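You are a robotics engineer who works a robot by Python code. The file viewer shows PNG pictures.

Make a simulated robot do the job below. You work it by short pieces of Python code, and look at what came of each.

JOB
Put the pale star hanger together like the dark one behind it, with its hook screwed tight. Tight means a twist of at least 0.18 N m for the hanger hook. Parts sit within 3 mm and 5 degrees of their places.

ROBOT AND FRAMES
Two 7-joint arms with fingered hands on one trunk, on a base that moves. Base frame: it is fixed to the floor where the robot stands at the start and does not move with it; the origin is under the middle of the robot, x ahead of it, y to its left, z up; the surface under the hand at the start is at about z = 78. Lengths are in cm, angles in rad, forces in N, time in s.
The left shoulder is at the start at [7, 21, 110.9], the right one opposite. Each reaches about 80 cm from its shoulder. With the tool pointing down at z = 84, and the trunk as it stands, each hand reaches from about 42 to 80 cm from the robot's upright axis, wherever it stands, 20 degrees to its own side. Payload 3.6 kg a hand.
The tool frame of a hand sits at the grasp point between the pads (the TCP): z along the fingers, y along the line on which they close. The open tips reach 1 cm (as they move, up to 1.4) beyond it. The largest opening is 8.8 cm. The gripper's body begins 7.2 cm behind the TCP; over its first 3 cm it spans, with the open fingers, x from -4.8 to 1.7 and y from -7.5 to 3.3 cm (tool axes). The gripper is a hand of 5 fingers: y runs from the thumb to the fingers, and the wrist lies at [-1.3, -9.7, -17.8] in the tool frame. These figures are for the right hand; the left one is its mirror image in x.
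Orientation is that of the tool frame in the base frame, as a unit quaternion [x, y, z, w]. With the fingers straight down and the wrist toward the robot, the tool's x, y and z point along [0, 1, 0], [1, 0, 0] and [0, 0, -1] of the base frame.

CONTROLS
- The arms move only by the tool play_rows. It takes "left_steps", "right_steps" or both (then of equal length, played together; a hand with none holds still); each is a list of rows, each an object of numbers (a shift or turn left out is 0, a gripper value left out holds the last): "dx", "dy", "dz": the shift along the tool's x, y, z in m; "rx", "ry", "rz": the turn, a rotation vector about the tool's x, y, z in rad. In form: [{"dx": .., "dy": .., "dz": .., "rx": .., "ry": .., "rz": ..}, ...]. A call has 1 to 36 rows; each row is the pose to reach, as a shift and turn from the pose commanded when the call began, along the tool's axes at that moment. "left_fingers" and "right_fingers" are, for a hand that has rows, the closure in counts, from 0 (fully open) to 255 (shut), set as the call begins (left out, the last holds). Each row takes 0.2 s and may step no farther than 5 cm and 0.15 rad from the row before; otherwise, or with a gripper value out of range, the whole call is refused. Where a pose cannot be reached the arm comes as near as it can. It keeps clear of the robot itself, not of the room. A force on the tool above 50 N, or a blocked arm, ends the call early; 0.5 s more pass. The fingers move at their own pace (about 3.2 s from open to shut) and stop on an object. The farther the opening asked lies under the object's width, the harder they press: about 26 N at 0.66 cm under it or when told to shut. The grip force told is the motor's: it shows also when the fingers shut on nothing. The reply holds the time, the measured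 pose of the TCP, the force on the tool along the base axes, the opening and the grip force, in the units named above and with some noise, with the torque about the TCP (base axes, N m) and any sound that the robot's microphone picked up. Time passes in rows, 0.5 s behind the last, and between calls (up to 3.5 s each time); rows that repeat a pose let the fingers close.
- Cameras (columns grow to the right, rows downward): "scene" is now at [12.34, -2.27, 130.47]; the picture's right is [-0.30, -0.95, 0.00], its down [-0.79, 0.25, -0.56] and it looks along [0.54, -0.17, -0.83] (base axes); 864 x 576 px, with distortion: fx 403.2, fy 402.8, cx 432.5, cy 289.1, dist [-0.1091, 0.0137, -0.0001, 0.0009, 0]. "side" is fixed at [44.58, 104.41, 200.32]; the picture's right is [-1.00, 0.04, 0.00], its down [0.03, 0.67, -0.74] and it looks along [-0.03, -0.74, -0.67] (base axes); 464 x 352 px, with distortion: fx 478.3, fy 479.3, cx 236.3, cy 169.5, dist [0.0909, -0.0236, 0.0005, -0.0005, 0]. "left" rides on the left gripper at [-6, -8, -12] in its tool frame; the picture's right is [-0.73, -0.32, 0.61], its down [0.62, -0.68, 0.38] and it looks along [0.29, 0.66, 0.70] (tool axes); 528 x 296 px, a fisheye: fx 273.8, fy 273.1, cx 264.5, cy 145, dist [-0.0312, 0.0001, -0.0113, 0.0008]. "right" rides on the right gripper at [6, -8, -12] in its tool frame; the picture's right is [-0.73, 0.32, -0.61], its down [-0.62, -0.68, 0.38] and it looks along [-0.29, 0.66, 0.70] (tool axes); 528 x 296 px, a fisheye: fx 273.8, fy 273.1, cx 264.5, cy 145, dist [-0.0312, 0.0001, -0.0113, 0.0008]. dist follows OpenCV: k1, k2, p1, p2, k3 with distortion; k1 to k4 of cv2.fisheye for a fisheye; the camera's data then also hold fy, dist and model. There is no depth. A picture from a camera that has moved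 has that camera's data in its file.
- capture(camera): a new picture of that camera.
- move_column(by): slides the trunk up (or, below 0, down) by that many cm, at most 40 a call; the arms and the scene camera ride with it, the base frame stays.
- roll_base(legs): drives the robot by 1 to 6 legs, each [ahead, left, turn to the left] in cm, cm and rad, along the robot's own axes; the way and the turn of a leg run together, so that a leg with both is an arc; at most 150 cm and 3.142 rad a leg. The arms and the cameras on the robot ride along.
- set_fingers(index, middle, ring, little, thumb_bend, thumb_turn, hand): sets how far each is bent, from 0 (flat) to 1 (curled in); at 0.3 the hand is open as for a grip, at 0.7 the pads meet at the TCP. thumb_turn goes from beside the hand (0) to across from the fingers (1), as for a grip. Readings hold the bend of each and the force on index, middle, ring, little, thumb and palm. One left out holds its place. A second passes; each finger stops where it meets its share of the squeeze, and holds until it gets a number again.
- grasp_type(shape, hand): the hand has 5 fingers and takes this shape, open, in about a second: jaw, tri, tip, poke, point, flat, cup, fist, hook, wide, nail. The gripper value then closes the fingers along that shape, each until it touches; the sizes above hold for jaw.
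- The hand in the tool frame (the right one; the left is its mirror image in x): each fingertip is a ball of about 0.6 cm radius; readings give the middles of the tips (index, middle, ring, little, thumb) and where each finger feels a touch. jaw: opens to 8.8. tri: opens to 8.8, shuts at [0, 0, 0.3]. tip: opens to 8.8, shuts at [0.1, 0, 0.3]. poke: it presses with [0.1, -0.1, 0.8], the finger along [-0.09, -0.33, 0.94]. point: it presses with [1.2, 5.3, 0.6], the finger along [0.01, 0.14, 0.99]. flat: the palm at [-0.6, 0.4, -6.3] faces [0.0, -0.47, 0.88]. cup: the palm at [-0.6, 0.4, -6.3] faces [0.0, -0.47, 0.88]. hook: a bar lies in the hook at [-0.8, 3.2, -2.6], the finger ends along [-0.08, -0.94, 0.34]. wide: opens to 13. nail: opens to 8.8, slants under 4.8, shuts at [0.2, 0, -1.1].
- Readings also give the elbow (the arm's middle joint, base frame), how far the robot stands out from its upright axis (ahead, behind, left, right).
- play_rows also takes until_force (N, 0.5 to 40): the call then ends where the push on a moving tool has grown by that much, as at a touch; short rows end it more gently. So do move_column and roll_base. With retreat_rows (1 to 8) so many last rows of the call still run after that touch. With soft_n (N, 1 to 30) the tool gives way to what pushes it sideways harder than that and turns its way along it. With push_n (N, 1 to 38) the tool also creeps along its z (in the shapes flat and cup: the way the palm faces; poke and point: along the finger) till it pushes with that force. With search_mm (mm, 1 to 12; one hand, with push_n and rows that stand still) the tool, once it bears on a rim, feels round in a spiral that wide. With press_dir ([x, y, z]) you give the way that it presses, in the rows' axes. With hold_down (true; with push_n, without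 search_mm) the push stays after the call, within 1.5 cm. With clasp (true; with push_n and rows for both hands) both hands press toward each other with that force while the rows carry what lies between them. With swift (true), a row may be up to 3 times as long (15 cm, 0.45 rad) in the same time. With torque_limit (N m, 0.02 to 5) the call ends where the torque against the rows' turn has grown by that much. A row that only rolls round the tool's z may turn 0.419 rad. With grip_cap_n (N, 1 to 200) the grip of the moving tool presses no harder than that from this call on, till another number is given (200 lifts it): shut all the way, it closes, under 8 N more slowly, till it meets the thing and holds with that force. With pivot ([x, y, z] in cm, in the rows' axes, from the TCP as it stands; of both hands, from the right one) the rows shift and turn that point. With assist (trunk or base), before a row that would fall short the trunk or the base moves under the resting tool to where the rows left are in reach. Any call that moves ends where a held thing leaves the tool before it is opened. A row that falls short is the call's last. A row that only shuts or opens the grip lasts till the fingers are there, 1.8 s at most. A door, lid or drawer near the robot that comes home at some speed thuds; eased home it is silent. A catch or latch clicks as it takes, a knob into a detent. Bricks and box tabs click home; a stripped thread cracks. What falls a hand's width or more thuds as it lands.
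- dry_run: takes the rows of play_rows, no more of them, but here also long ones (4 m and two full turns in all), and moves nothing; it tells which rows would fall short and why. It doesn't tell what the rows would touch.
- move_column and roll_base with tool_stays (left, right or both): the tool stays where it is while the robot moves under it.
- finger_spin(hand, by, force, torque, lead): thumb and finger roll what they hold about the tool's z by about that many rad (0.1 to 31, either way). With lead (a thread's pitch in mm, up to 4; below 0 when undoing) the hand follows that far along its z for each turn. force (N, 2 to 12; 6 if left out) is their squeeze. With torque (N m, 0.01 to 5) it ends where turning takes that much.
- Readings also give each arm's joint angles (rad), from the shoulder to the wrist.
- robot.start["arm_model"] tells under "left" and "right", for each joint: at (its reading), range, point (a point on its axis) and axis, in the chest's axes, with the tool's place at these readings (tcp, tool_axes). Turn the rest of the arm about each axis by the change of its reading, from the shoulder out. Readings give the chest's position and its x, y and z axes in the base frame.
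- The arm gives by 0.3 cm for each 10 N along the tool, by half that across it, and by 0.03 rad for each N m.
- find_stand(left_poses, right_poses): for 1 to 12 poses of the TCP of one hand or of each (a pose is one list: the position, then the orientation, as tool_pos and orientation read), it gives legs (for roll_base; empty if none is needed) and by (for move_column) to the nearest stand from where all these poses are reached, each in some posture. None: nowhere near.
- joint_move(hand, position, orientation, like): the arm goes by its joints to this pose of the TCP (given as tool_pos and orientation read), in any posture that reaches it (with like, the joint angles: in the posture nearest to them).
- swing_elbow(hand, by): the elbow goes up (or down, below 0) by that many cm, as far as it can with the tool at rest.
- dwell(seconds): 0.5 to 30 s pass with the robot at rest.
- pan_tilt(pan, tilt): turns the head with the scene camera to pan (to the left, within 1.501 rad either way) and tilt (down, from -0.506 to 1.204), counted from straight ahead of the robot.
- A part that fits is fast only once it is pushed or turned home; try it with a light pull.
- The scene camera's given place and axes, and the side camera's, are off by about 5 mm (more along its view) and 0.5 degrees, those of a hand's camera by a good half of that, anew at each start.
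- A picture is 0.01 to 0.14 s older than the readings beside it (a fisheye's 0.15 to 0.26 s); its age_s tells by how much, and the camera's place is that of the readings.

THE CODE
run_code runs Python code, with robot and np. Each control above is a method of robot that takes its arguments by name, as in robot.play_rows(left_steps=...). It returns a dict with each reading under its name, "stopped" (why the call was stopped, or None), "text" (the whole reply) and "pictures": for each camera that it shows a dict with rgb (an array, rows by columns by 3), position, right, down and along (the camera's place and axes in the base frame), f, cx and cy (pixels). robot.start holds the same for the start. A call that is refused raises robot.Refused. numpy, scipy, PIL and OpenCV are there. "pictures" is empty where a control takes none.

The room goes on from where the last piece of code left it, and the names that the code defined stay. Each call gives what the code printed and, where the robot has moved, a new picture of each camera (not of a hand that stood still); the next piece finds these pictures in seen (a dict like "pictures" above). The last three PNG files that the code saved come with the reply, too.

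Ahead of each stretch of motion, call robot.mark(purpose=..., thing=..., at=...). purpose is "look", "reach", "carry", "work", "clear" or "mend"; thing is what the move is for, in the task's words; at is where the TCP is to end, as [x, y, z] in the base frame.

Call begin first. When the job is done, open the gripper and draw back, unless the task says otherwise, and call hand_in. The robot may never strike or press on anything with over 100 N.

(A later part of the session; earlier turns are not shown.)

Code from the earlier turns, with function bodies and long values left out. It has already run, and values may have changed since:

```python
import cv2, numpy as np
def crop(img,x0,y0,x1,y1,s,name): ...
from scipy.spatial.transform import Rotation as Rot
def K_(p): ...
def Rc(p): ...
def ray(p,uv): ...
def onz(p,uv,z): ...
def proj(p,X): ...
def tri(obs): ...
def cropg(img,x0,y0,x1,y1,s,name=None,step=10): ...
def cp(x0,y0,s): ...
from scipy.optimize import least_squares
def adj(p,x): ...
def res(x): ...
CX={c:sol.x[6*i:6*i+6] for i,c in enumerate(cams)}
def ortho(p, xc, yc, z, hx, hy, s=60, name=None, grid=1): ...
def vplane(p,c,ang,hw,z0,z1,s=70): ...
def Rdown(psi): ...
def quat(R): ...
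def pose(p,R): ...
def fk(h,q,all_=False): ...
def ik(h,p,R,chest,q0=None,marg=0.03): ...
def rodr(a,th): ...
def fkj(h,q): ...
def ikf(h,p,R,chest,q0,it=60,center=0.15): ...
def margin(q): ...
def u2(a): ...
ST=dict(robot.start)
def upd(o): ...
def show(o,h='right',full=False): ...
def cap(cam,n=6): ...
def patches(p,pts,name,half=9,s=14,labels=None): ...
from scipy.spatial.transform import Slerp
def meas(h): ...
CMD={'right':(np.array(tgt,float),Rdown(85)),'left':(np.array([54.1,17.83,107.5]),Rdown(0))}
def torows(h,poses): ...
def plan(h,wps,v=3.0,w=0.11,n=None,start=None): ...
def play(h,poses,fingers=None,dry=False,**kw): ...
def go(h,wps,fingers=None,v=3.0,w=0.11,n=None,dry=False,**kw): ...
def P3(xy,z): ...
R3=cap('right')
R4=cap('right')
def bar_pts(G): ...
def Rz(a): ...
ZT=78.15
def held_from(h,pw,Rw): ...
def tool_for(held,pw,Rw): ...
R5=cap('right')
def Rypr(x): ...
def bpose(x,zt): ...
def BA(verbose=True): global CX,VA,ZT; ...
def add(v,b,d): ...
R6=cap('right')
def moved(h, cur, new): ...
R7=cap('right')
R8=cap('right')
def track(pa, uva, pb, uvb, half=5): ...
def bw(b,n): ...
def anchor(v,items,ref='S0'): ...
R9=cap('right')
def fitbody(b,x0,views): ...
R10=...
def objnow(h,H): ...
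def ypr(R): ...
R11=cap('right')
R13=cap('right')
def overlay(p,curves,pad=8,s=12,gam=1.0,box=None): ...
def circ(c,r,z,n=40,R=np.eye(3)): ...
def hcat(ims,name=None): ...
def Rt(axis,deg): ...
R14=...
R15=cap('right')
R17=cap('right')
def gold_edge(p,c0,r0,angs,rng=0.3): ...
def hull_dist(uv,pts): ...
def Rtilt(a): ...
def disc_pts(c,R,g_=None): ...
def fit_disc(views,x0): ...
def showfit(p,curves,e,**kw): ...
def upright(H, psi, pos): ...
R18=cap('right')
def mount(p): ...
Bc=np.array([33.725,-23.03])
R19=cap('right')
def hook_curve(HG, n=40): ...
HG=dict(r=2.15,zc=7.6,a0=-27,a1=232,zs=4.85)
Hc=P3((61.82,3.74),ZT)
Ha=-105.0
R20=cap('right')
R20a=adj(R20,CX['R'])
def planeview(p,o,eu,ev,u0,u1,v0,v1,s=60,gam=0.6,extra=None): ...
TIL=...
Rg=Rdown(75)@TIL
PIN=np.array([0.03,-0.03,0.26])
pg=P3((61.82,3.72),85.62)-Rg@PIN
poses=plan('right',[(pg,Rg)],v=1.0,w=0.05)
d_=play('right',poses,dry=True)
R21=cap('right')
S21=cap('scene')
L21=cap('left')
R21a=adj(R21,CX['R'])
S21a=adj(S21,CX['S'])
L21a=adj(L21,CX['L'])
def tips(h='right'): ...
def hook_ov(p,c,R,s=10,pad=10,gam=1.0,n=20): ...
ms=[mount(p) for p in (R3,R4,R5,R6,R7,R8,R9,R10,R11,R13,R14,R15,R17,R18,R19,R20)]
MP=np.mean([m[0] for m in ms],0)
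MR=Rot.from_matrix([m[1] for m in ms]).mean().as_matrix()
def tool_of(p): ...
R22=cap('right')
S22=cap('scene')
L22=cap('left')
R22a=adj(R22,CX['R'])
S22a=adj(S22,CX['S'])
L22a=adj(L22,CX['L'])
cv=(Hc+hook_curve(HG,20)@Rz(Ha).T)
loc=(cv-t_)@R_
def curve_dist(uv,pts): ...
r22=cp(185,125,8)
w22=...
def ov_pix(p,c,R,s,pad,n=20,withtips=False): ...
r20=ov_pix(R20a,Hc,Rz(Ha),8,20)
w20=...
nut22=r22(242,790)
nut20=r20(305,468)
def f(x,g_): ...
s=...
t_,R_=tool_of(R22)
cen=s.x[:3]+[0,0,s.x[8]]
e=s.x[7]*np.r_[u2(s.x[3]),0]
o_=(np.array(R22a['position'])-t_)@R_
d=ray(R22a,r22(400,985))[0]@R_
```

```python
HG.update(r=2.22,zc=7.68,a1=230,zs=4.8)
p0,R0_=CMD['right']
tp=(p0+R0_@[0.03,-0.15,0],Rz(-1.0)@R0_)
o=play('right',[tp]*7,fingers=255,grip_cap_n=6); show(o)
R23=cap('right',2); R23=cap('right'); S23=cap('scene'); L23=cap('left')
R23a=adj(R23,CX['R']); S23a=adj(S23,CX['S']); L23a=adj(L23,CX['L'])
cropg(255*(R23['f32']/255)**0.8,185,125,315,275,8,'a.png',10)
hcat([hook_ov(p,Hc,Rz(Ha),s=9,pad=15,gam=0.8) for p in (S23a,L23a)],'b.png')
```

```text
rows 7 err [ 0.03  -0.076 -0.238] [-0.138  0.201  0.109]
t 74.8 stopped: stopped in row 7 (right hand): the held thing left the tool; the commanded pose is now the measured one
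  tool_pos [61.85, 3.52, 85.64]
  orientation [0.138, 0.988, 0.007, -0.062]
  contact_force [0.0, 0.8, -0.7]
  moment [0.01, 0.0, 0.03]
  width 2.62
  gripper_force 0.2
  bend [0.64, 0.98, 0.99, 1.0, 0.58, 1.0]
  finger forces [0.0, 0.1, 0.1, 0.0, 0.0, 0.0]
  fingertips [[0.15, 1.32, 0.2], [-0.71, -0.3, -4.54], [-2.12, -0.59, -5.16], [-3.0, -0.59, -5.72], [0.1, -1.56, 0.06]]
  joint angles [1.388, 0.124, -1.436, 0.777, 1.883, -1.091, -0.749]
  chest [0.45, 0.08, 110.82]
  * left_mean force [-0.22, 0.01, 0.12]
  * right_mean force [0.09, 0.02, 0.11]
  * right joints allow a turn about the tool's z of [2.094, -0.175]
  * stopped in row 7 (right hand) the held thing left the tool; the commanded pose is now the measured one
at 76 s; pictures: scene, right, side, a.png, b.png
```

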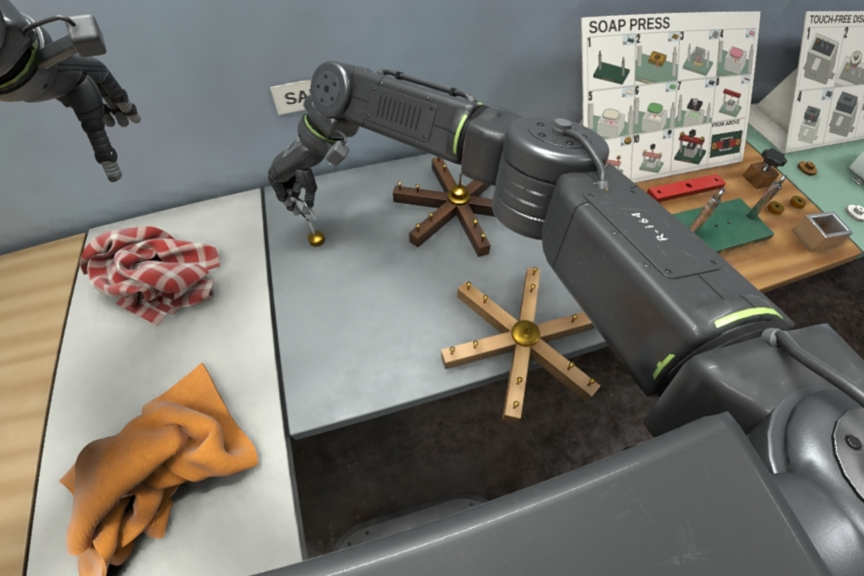

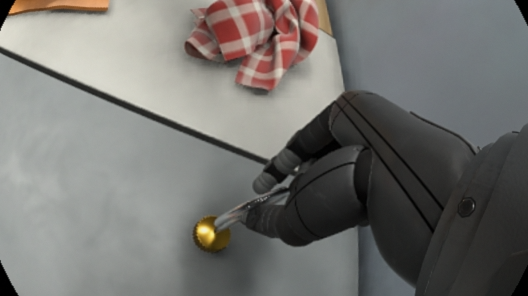

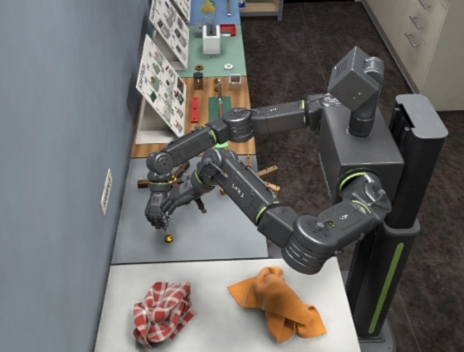

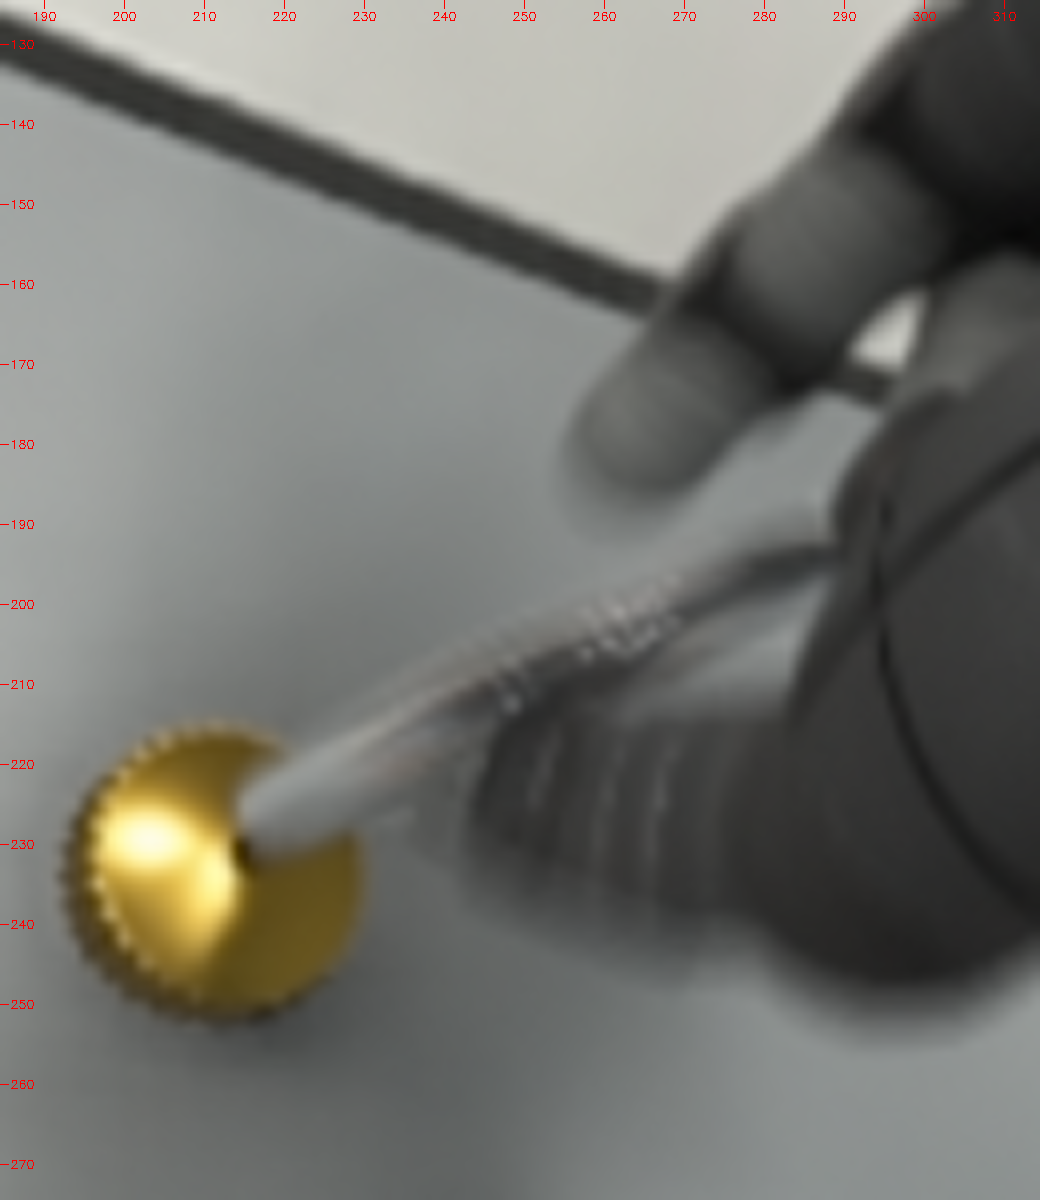

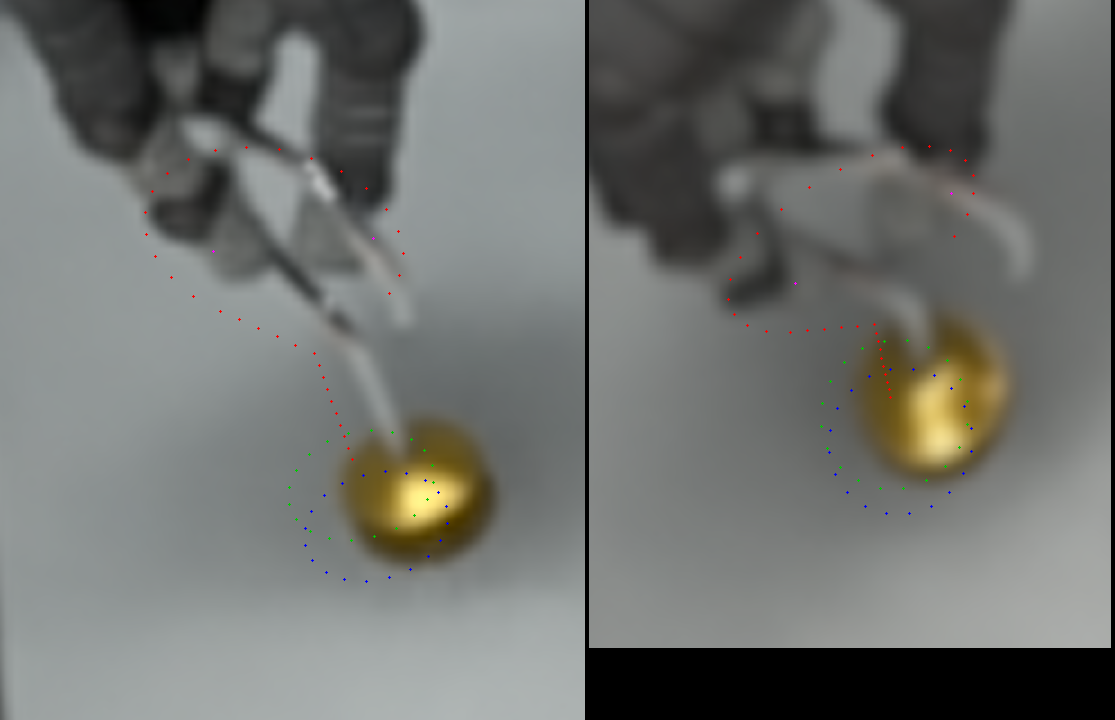

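```python
R24=cap('right'); S24=cap('scene'); L24=cap('left')
R24a=adj(R24,CX['R']); S24a=adj(S24,CX['S']); L24a=adj(L24,CX['L'])
play('right',[CMD['right']],dry=True)
cropg(255*(R24['f32']/255)**0.7,185,125,315,275,8,'a.png',10)
hcat([cropg(255*(S24['f32']/255)**0.7,265,165,335,255,10),cropg(255*(L24['f32']/255)**0.7,390,75,460,165,10)],'b.png')
```

```text
every row is in reach
right fingertips at the last pose, as now bent (base frame): [[61.8, 4.2, 85.4], [63.0, 3.0, 89.6], [64.2, 2.3, 90.1], [65.1, 2.0, 90.5], [61.6, 2.7, 85.5]]
at 76 s; pictures: scene, side, a.png, b.png
```

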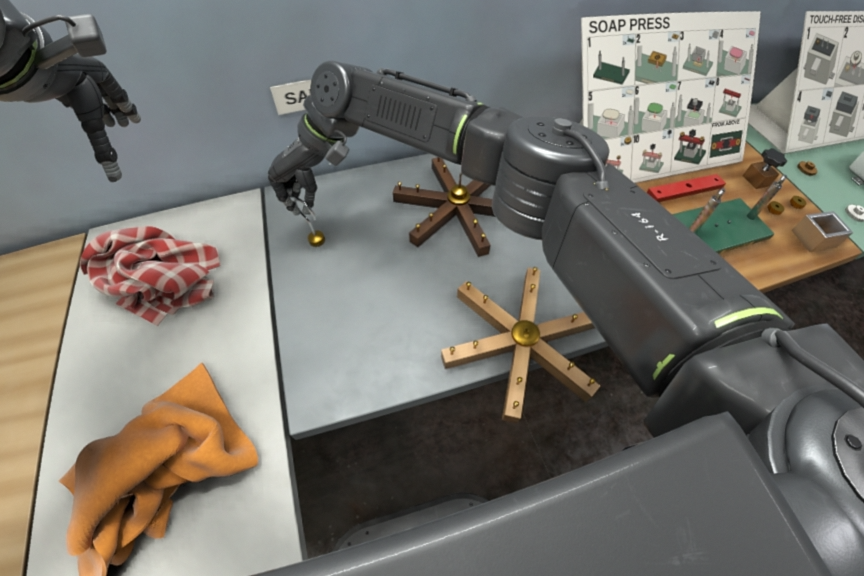

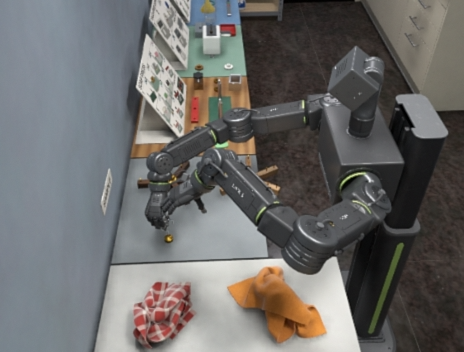

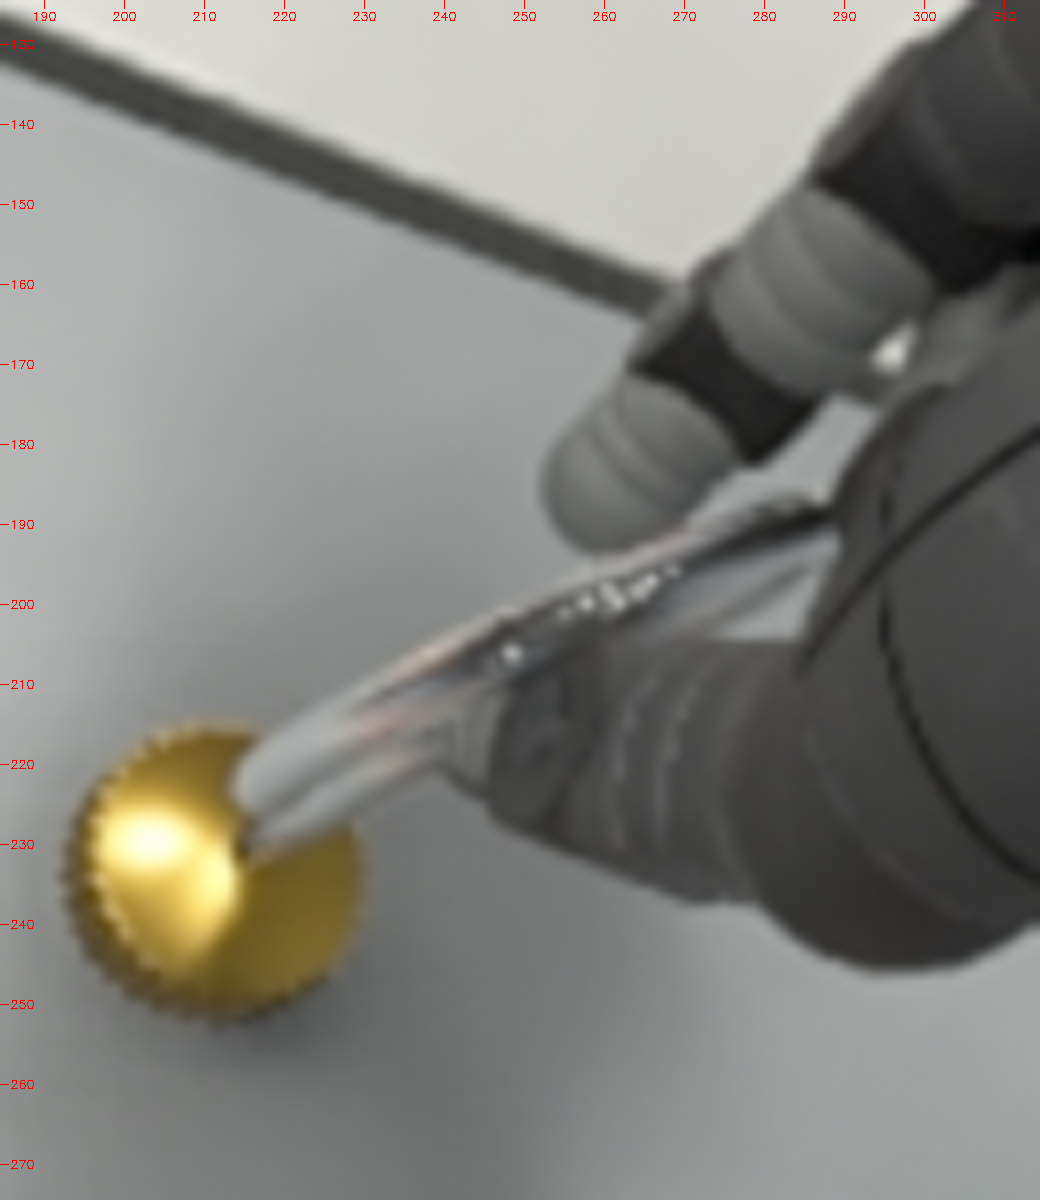

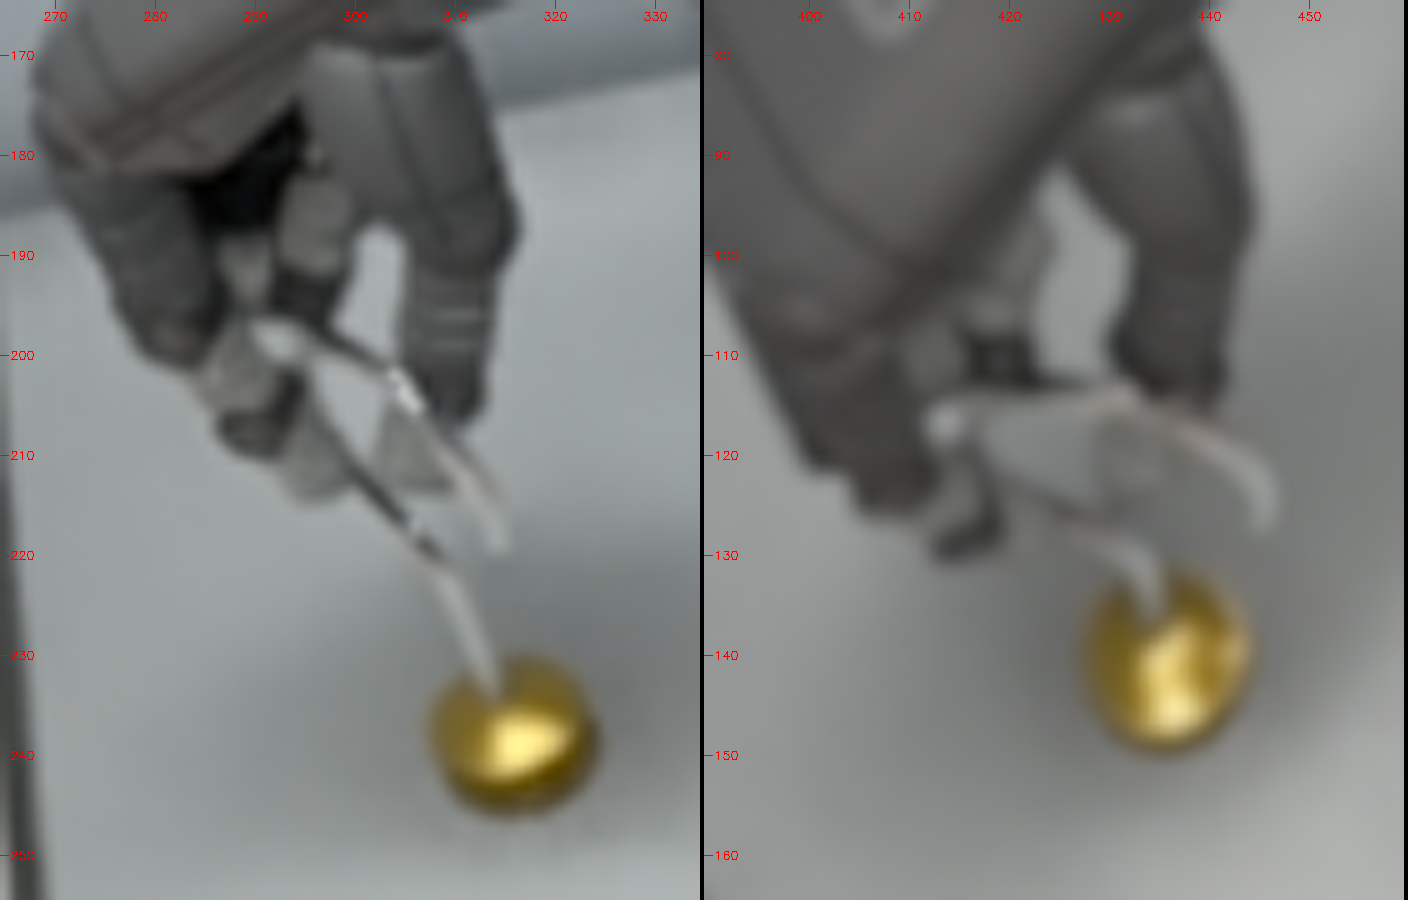

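```python
def fit_hook(views,x0,fix=None):
    # views: (cam, wire points, {local point: pixel}); x = pos(3), yaw, tilt x, tilt y
    def f(x):
        R=Rtilt(x[4:6])@Rz(x[3]); out=[]
        for p,w,pts in views:
            if len(w): out+=list(curve_dist(proj(p,x[:3]+hook_curve(HG,40)@R.T),w))
            for loc,uv in pts: out+=list(2*(proj(p,x[:3]+R@np.array(loc))[0]-uv))
        if fix is not None: out+=list(fix(x))
        return np.array(out)
    s=least_squares(f,x0,loss='soft_l1',f_scale=0.7,x_scale=[.1,.1,.1,1,1,1]); print('hook',s.x,'rms',s.fun.std().round(2)); return s.x
s24=cp(265,165,10); l24=lambda X,Y:cp(390,75,10)(X-704,Y)
TIPP=hook_curve(HG)[0]; NC=(0,0,0.7); NK=(0,0,1.85)
vs=[(R24a,[r22(*q) for q in [(330,722),(420,670),(510,630),(600,590),(700,548),(800,512)]],[(NC,r22(214,872))]),
    (S24a,[s24(*q) for q in [(478,650),(450,590),(420,540),(370,485),(325,425),(275,335),(330,335),(400,385),(450,455),(490,515)]],[(NC,s24(514,735))]),
    (L24a,[l24(*q) for q in [(1150,600),(1130,555),(1060,522),(945,425),(1020,400),(1120,398),(1200,432),(1260,480)]],[(NC,l24(1167,662))])]
xh=fit_hook(vs,np.r_[61.7,2.7,ZT,-150,0,0])
Rh=Rtilt(xh[4:6])@Rz(xh[3])
hcat([hook_ov(p,xh[:3],Rh,s=s_,pad=8,gam=0.8) for p,s_ in ((R24a,5),(S24a,8),(L24a,8))],'b.png')
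t_,R_=tool_of(R24); print(t_, ((xh[:3]+hook_curve(HG,10)@Rh.T)[:11]-t_)@R_)
```

```text
hook [  61.776    2.744   77.773 -145.987   -3.071    0.987] rms 0.74
[61.834  3.593 85.734] [[ 0.694 -1.774  1.75 ]
 [ 1.135 -2.09   0.736]
 [ 1.211 -1.953 -0.402]
 [ 0.902 -1.4   -1.361]
 [ 0.29  -0.579 -1.883]
 [-0.46   0.29  -1.828]
 [-1.147  0.974 -1.212]
 [-1.588  1.29  -0.199]
 [-1.664  1.153  0.94 ]
 [-1.355  0.6    1.898]
 [-1.2    0.37   2.143]]
at 76 s; pictures: b.png
```

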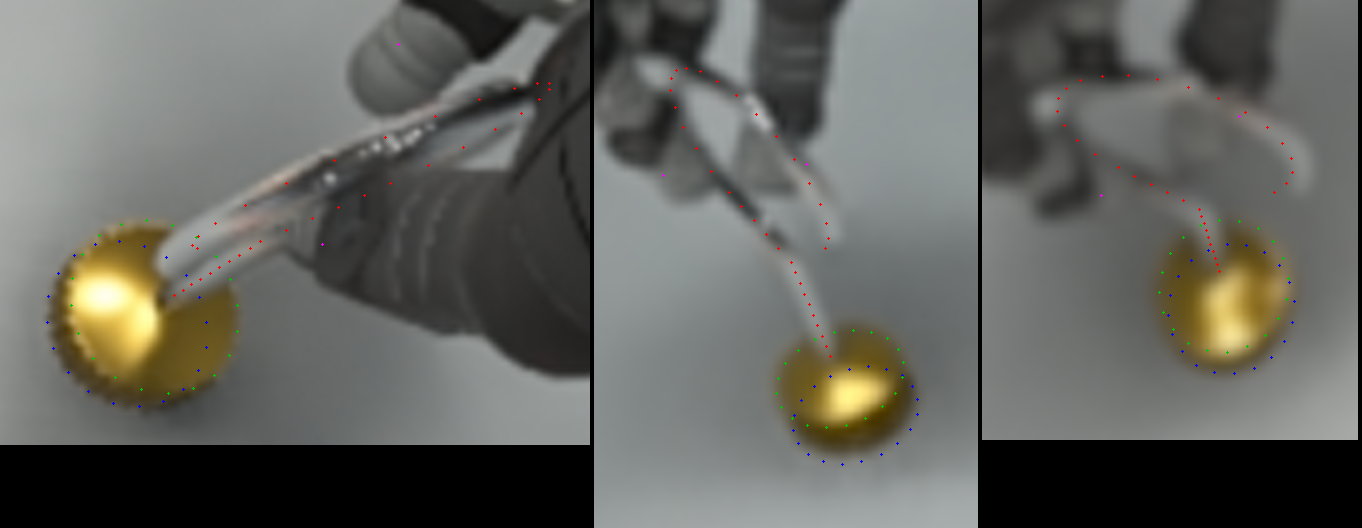

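```python
robot.mark(purpose='mend',thing='hanger hook',at=[61.8,2.75,79.3])
o=play('right',[CMD['right']]*6,fingers=70,grip_cap_n=10); show(o)
R25=cap('right',2); R25=cap('right'); S25=cap('scene'); L25=cap('left')
R25a=adj(R25,CX['R']); S25a=adj(S25,CX['S']); L25a=adj(L25,CX['L'])
cropg(255*(R25['f32']/255)**0.7,185,125,315,275,8,'a.png',10)
hcat([cropg(255*(S25['f32']/255)**0.9,265,165,335,255,10),cropg(255*(L25['f32']/255)**0.9,390,75,460,165,10)],'b.png')
```

```text
rows 6 err [0.01 0.   0.  ] [-0.138  0.201  0.109]
t 77.8 stopped: None
  tool_pos [61.86, 3.52, 85.64]
  orientation [0.138, 0.988, 0.007, -0.062]
  contact_force [1.1, 0.2, -0.6]
  moment [0.01, -0.03, 0.01]
  width 6.73
  gripper_force 0.0
  bend [0.4, 0.93, 0.95, 0.96, 0.39, 1.0]
  finger forces [0.1, 0.0, 0.0, 0.0, 0.0, 0.0]
  fingertips [[-0.06, 3.78, 0.34], [-0.83, -0.33, -4.1], [-2.08, -0.6, -4.71], [-3.02, -0.61, -5.17], [0.03, -3.94, 0.34]]
  joint angles [1.388, 0.124, -1.436, 0.777, 1.883, -1.091, -0.749]
  chest [0.45, 0.08, 110.82]
  * left_mean force [-0.04, 0.01, -0.06]
  * right_mean force [0.02, -0.07, 0.05]
  * right joints allow a turn about the tool's z of [2.094, -0.175]
at 78 s; pictures: scene, right, side, a.png, b.png
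```

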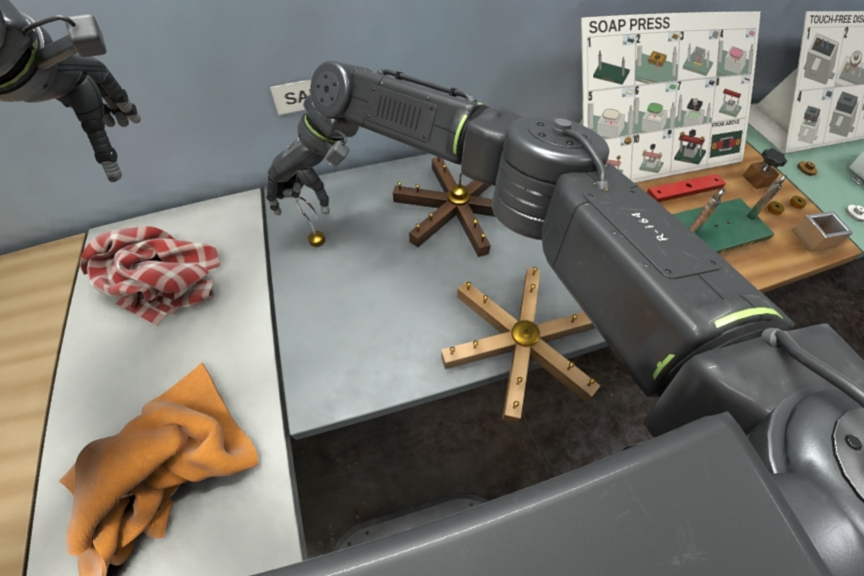

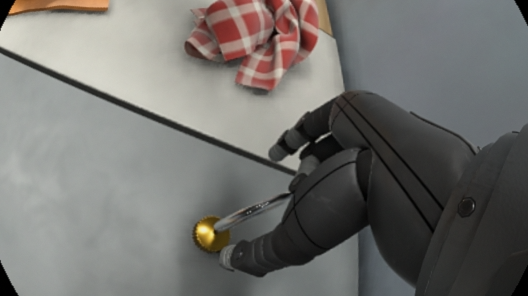

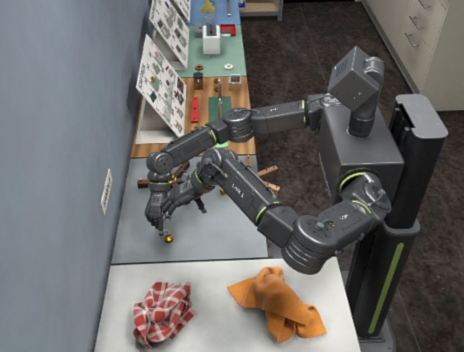

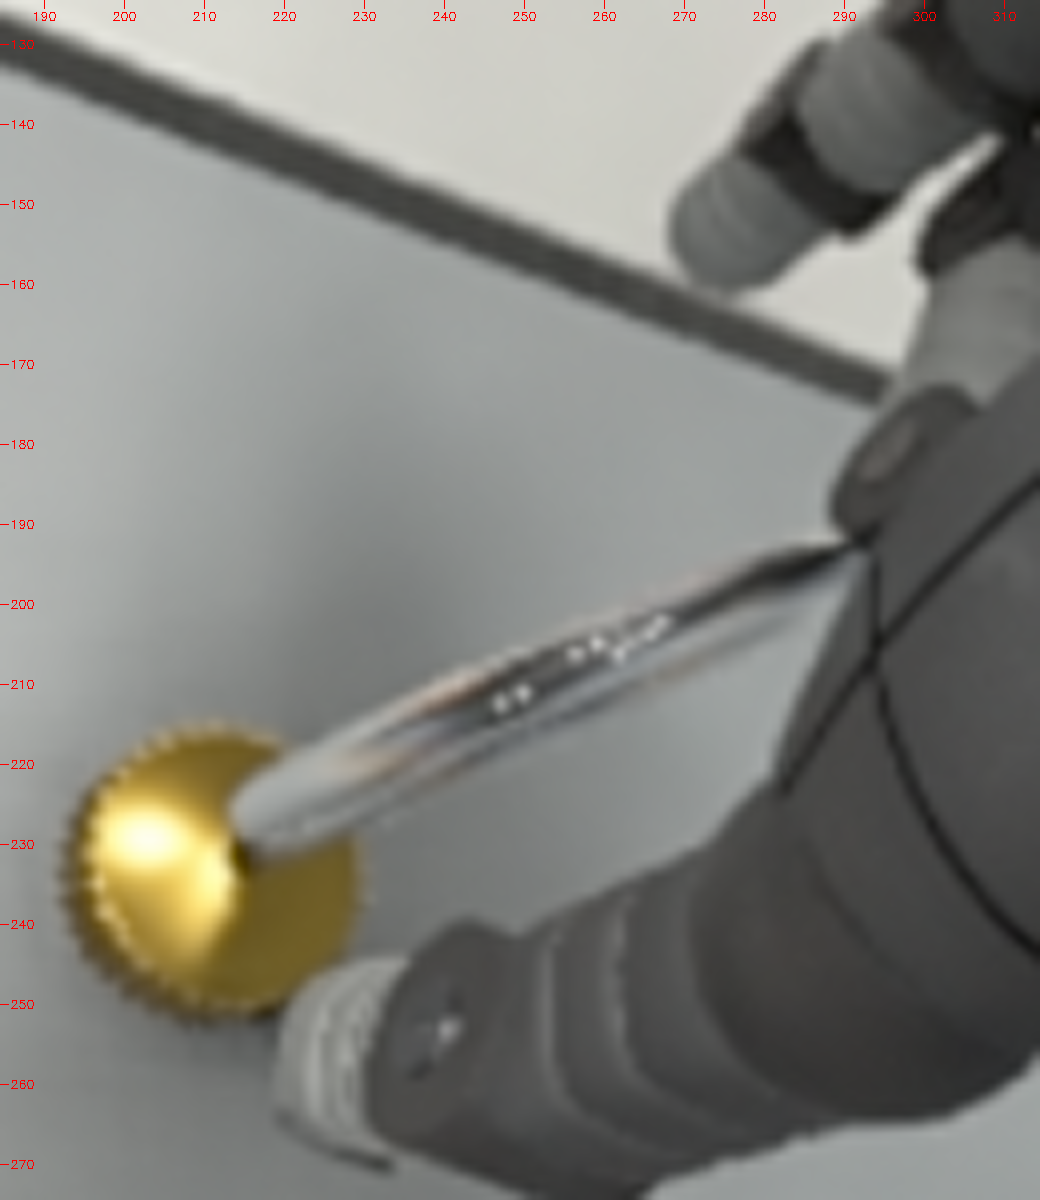

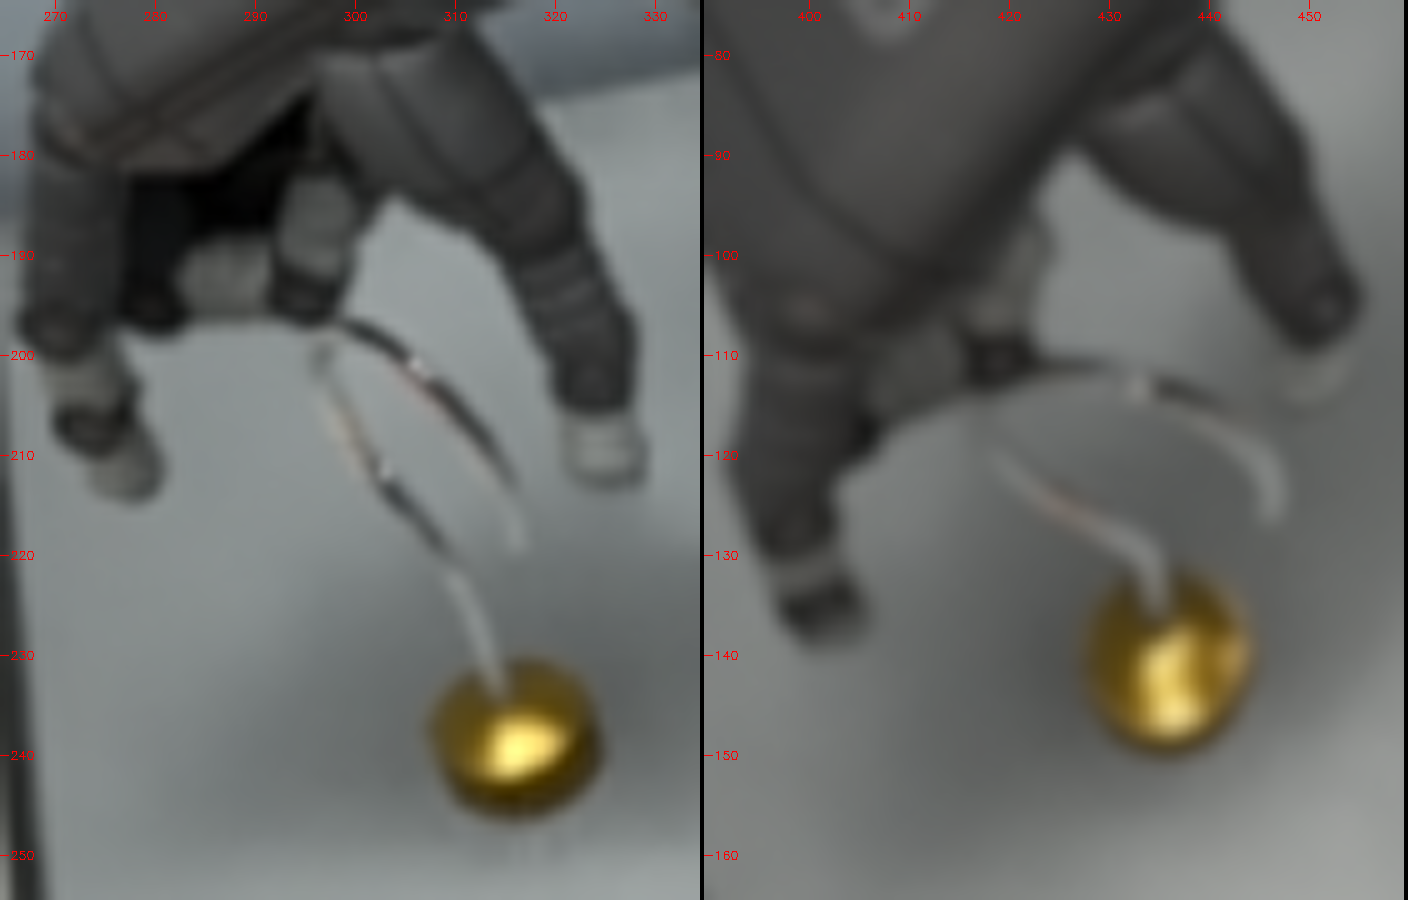

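```python
def hook_curve(HG,n=40):
    a=np.radians(np.linspace(HG['a0'],HG['a1'],n))
    ring=np.c_[HG.get('uc',0)+HG['r']*np.cos(a),np.zeros(n),HG['zc']+HG['r']*np.sin(a)]
    tail=ring[0]+HG.get('lt',0.01)*np.array([np.sin(a[0]),0,-np.cos(a[0])])
    neck=np.linspace(ring[-1],[0,0,HG['zs']],6)[1:]; sh=np.linspace([0,0,HG['zs']],[0,0,1.9],10)[1:]
    return np.vstack([tail,ring,neck,sh])
vA=[(R22a,w22[:-1],[((0,0,1.2),nut22)],r22(400,845)),(R20a,w20[:-1],[((0,0,1.2),nut20)],r20(420,572))]
vB=[(R25a,[r22(*q) for q in [(340,765),(420,725),(510,690),(600,650),(700,607),(800,565),(500,742),(600,700),(700,660)]],[(NC,r22(213,873))],r22(262,817)),
    (S25a,[s24(*q) for q in [(486,650),(460,585),(420,520),(385,472),(350,420),(322,355),(360,330),(415,368),(460,415),(497,465)]],[(NC,s24(516,738))],s24(519,540)),
    (L25a,[l24(*q) for q in [(1155,590),(1135,550),(1065,510),(1005,465),(1070,372),(1138,385),(1210,420),(1262,470)]],[(NC,l24(1168,662))],l24(1270,512))]
hk_=['r','zc','a0','a1','zs','uc','lt']; hp0=np.array([2.22,7.68,-15,230,4.8,0,0.6]); hsd=np.array([.1,.1,10,10,.2,.1,.4])
def f(x):
    g_=dict(zip(hk_,x[6:13])); cv=hook_curve(g_); out=list((x[6:13]-hp0)/hsd*0.4); k=13
    for vs_,ps in ((vA,x[0:3]),(vB,x[3:6])):
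        for p,w,pts,tp in vs_:
            c=P3(ps,ZT)+x[k:k+3]; out+=list(x[k:k+3]/0.08*0.4); k+=3; R=Rz(ps[2]); uv=proj(p,c+cv@R.T)
            out+=list(curve_dist(uv,w))+list(uv[0]-tp)
            for loc,u in pts: out+=list(2*(proj(p,c+np.array(loc))[0]-u))
    return np.array(out)
s=least_squares(f,np.r_[61.8,3.7,-106,61.75,2.7,-149,hp0,np.zeros(15)],loss='soft_l1',f_scale=0.7); print(s.x[:6],dict(zip(hk_,s.x[6:13].round(2))),s.x[13:].reshape(-1,3),s.fun.std())
HG=dict(zip(hk_,s.x[6:13])); Hc=P3(s.x[3:5],ZT); Ha=s.x[5]
TH=24
def Rtl(psi,th=TH): return Rdown(psi)@Rt('y',th)
print(Rtl(0)[:,0])
chn=np.array(ST['chest position']); q=np.array(ST['right_joint angles'])
q,e,pts=ikf('right',P3(Hc,79.3),Rtl(Ha+180-6),chn,q); print('grasp',e,q,pts[3],pts[5])
for dz in (0,8):
  for seq in (range(80,200,20),range(60,-70,-20)):
    q=np.array([1.33,1.377,-1.681,2.311,1.477,-0.935,-0.274])
    for a in seq:
        q,e,pts=ikf('right',P3(Bc,83),Rtl(a),chn+[0,0,dz],q); print(dz,a,round(e,2),q,round(margin(q),2),pts[3])
```

```text
[  61.746    3.746 -107.025   61.736    2.761 -146.027] {'r': np.float64(2.21), 'zc': np.float64(7.72), 'a0': np.float64(-13.28), 'a1': np.float64(227.32), 'zs': np.float64(4.66), 'uc': np.float64(0.01), 'lt': np.float64(0.39)} [[-0.002  0.1   -0.055]
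 [ 0.002 -0.1    0.066]
 [ 0.002 -0.085 -0.007]
 [ 0.01  -0.028  0.01 ]
 [-0.012  0.144 -0.048]] 0.3583848966578954
[0.    0.914 0.407]
grasp 1.2878587085651816e-14 [ 1.225  0.325 -1.502  1.125  1.485 -0.656  0.36 ] [ 35.474 -27.966 100.95 ] [57.126 -9.187 95.036]
0 80 0.0 [ 1.265  1.312 -1.625  1.982  2.145 -1.103 -0.856] 0.31 [ 17.298 -49.82  107.526]
0 100 0.0 [ 1.559  1.147 -1.955  1.889  2.242 -1.238 -1.127] 0.18 [ 22.223 -47.767 109.636]
0 120 0.0 [ 1.745  0.954 -2.201  1.834  2.315 -1.32  -1.394] 0.09 [ 26.809 -44.584 112.626]
0 140 0.0 [ 1.855  0.759 -2.369  1.824  2.341 -1.365 -1.642] 0.05 [ 30.441 -40.545 115.569]
0 160 0.0 [ 1.93   0.58  -2.48   1.859  2.313 -1.375 -1.858] 0.04 [ 32.889 -36.233 118.137]
0 180 0.0 [ 1.986  0.431 -2.546  1.936  2.227 -1.356 -2.03 ] 0.02 [ 34.24  -32.245 120.238]
0 60 0.0 [ 1.102  1.451 -1.496  2.106  2.059 -0.865 -0.592] 0.41 [ 13.112 -51.022 108.112]
0 40 0.0 [ 0.972  1.574 -1.434  2.249  1.846 -0.598 -0.205] 0.26 [  9.696 -51.598 109.624]
0 20 0.0 [ 0.853  1.659 -1.401  2.399  1.225 -0.415  0.59 ] 0.11 [  7.595 -51.723 111.138]
0 0 2.54 [ 0.831  1.678 -1.462  2.493  0.447 -0.567  1.544] 0.02 [  7.084 -51.723 111.363]
0 -20 8.91 [ 0.76   1.625 -1.458  2.493  0.156 -0.949  2.029] 0.02 [  8.234 -51.702 110.214]
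0 -40 10.71 [ 0.699  1.454 -1.421  2.493  0.105 -1.394  2.31 ] 0.02 [ 11.643 -51.045 106.23 ]
0 -60 8.39 [ 1.088  1.2   -1.782  2.493  0.229 -1.394  2.691] 0.02 [ 19.086 -48.476 103.966]
8 80 0.0 [ 1.014  1.214 -1.561  1.838  2.08  -1.006 -0.984] 0.41 [ 18.601 -48.645 111.823]
8 100 0.0 [ 1.27   1.071 -1.839  1.745  2.148 -1.162 -1.226] 0.25 [ 23.332 -46.498 113.082]
8 120 0.0 [ 1.468  0.901 -2.097  1.691  2.205 -1.252 -1.463] 0.16 [ 27.935 -43.392 115.303]
8 140 0.0 [ 1.587  0.727 -2.277  1.68   2.212 -1.305 -1.675] 0.11 [ 31.582 -39.65  117.436]
8 160 0.0 [ 1.665  0.568 -2.403  1.715  2.167 -1.325 -1.854] 0.09 [ 34.158 -35.762 119.322]
8 180 0.0 [ 1.72   0.432 -2.488  1.792  2.067 -1.319 -1.992] 0.08 [ 35.781 -32.151 120.906]
8 60 0.0 [ 0.882  1.338 -1.48   1.957  2.03  -0.742 -0.741] 0.56 [ 14.974 -50.098 112.802]
8 40 0.0 [ 0.736  1.442 -1.415  2.093  1.812 -0.45  -0.339] 0.42 [ 12.072 -50.964 114.138]
8 20 0.0 [ 0.598  1.505 -1.374  2.231  0.883 -0.275  0.769] 0.28 [ 10.375 -51.336 115.173]
8 0 0.0 [ 0.37   1.504 -1.236  2.356  0.047 -0.519  1.777] 0.16 [  9.795 -51.337 114.745]
8 -20 0.0 [ 0.216  1.418 -1.141  2.451 -0.121 -0.917  2.101] 0.06 [  9.924 -50.83  112.018]
8 -40 0.21 [-0.228  1.131 -0.662  2.493 -0.154 -1.306  2.069] 0.02 [  6.102 -47.902 104.029]
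8 -60 0.0 [-0.567 -0.1   -0.049  2.484 -0.471 -1.249  1.132] 0.03 [ -6.715 -17.685  91.535]
at 78 s; pictures: none, as the robot has not moved
```

```python
PSI=Ha+180-6; Rg=Rtl(PSI)
PIN=np.array([0.0,-0.05,0.3])
pg=P3(Hc,79.02)-Rg@PIN
pre=pg+Rg@[-2.2,0,-5.5]; print(pg,pre)
p0,R0_=CMD['right']; xh_=Rdown(PSI)[:,0]
Rm=Slerp([0,1],Rot.from_matrix([R0_,Rg]))
wp=[(p0+[0,0,4.0],R0_),(P3(Hc,89.7)-3.8*xh_,Rm(0.55).as_matrix()),(pre,Rg)]
poses=plan('right',wp,v=2.0,w=0.11)
def hook_clear(poses,cv):
    out=[]
    for p,R in poses:
        l_=(cv-p)@R; out.append(np.maximum(l_[:,2]-1.1,l_[:,0]-2.0).min())
    return np.round(out,1)
cv=Hc+hook_curve(HG)@Rz(Ha).T
print(hook_clear(poses,cv))
d_=play('right',poses+[(pg,Rg)],dry=True)
if d_['text'].startswith('every') and hook_clear(poses,cv)[3:].min()>0.4:
    o=play('right',poses)
    o=upd(robot.grasp_type(shape='tri',hand='right')); show(o)
    R26=cap('right',3); R26=cap('right'); S26=cap('scene'); L26=cap('left')
    R26a=adj(R26,CX['R']); S26a=adj(S26,CX['S']); L26a=adj(L26,CX['L'])
    hcat([hook_ov(R26a,Hc,Rz(Ha),s=7,pad=12,gam=0.8)],'a.png')
    hcat([hook_ov(p,Hc,Rz(Ha),s=8,pad=15,gam=0.8) for p in (S26a,L26a)],'b.png')
```

```text
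[61.837  2.676 79.294] [63.829 -1.074 83.424]
[-1.9 -0.3  0.7  0.7  0.9  1.2  1.6  1.6  1.3  1.6  1.7  1.6]
every row is in reach
right fingertips at the last pose, as now bent (base frame): [[65.1, 4.7, 79.0], [62.7, 0.5, 82.7], [63.1, -0.9, 82.8], [63.5, -1.8, 82.9], [58.3, 1.0, 79.1]]
rows 12 err [-0.009  0.054  0.076] [-0.164  0.316  0.316]
t 81.7 stopped: None
  tool_pos [63.83, -1.02, 83.51]
  orientation [0.502, 0.839, 0.104, -0.18]
  contact_force [0.4, 0.0, -0.2]
  moment [-0.03, -0.04, 0.01]
  width 7.89
  gripper_force 0.0
  bend [0.32, 0.34, 0.95, 0.96, 0.34, 0.98]
  finger forces [0.1, 0.0, 0.1, 0.0, 0.0, 0.1]
  fingertips [[0.64, 4.88, 0.17], [-0.73, 4.56, 0.31], [-2.08, -0.6, -4.71], [-3.02, -0.61, -5.17], [0.04, -5.02, 0.12]]
  joint angles [1.342, 0.391, -1.546, 1.114, 1.677, -0.703, 0.239]
  chest [0.36, 0.03, 110.85]
at 82 s; pictures: scene, right, side, a.png, b.png
```

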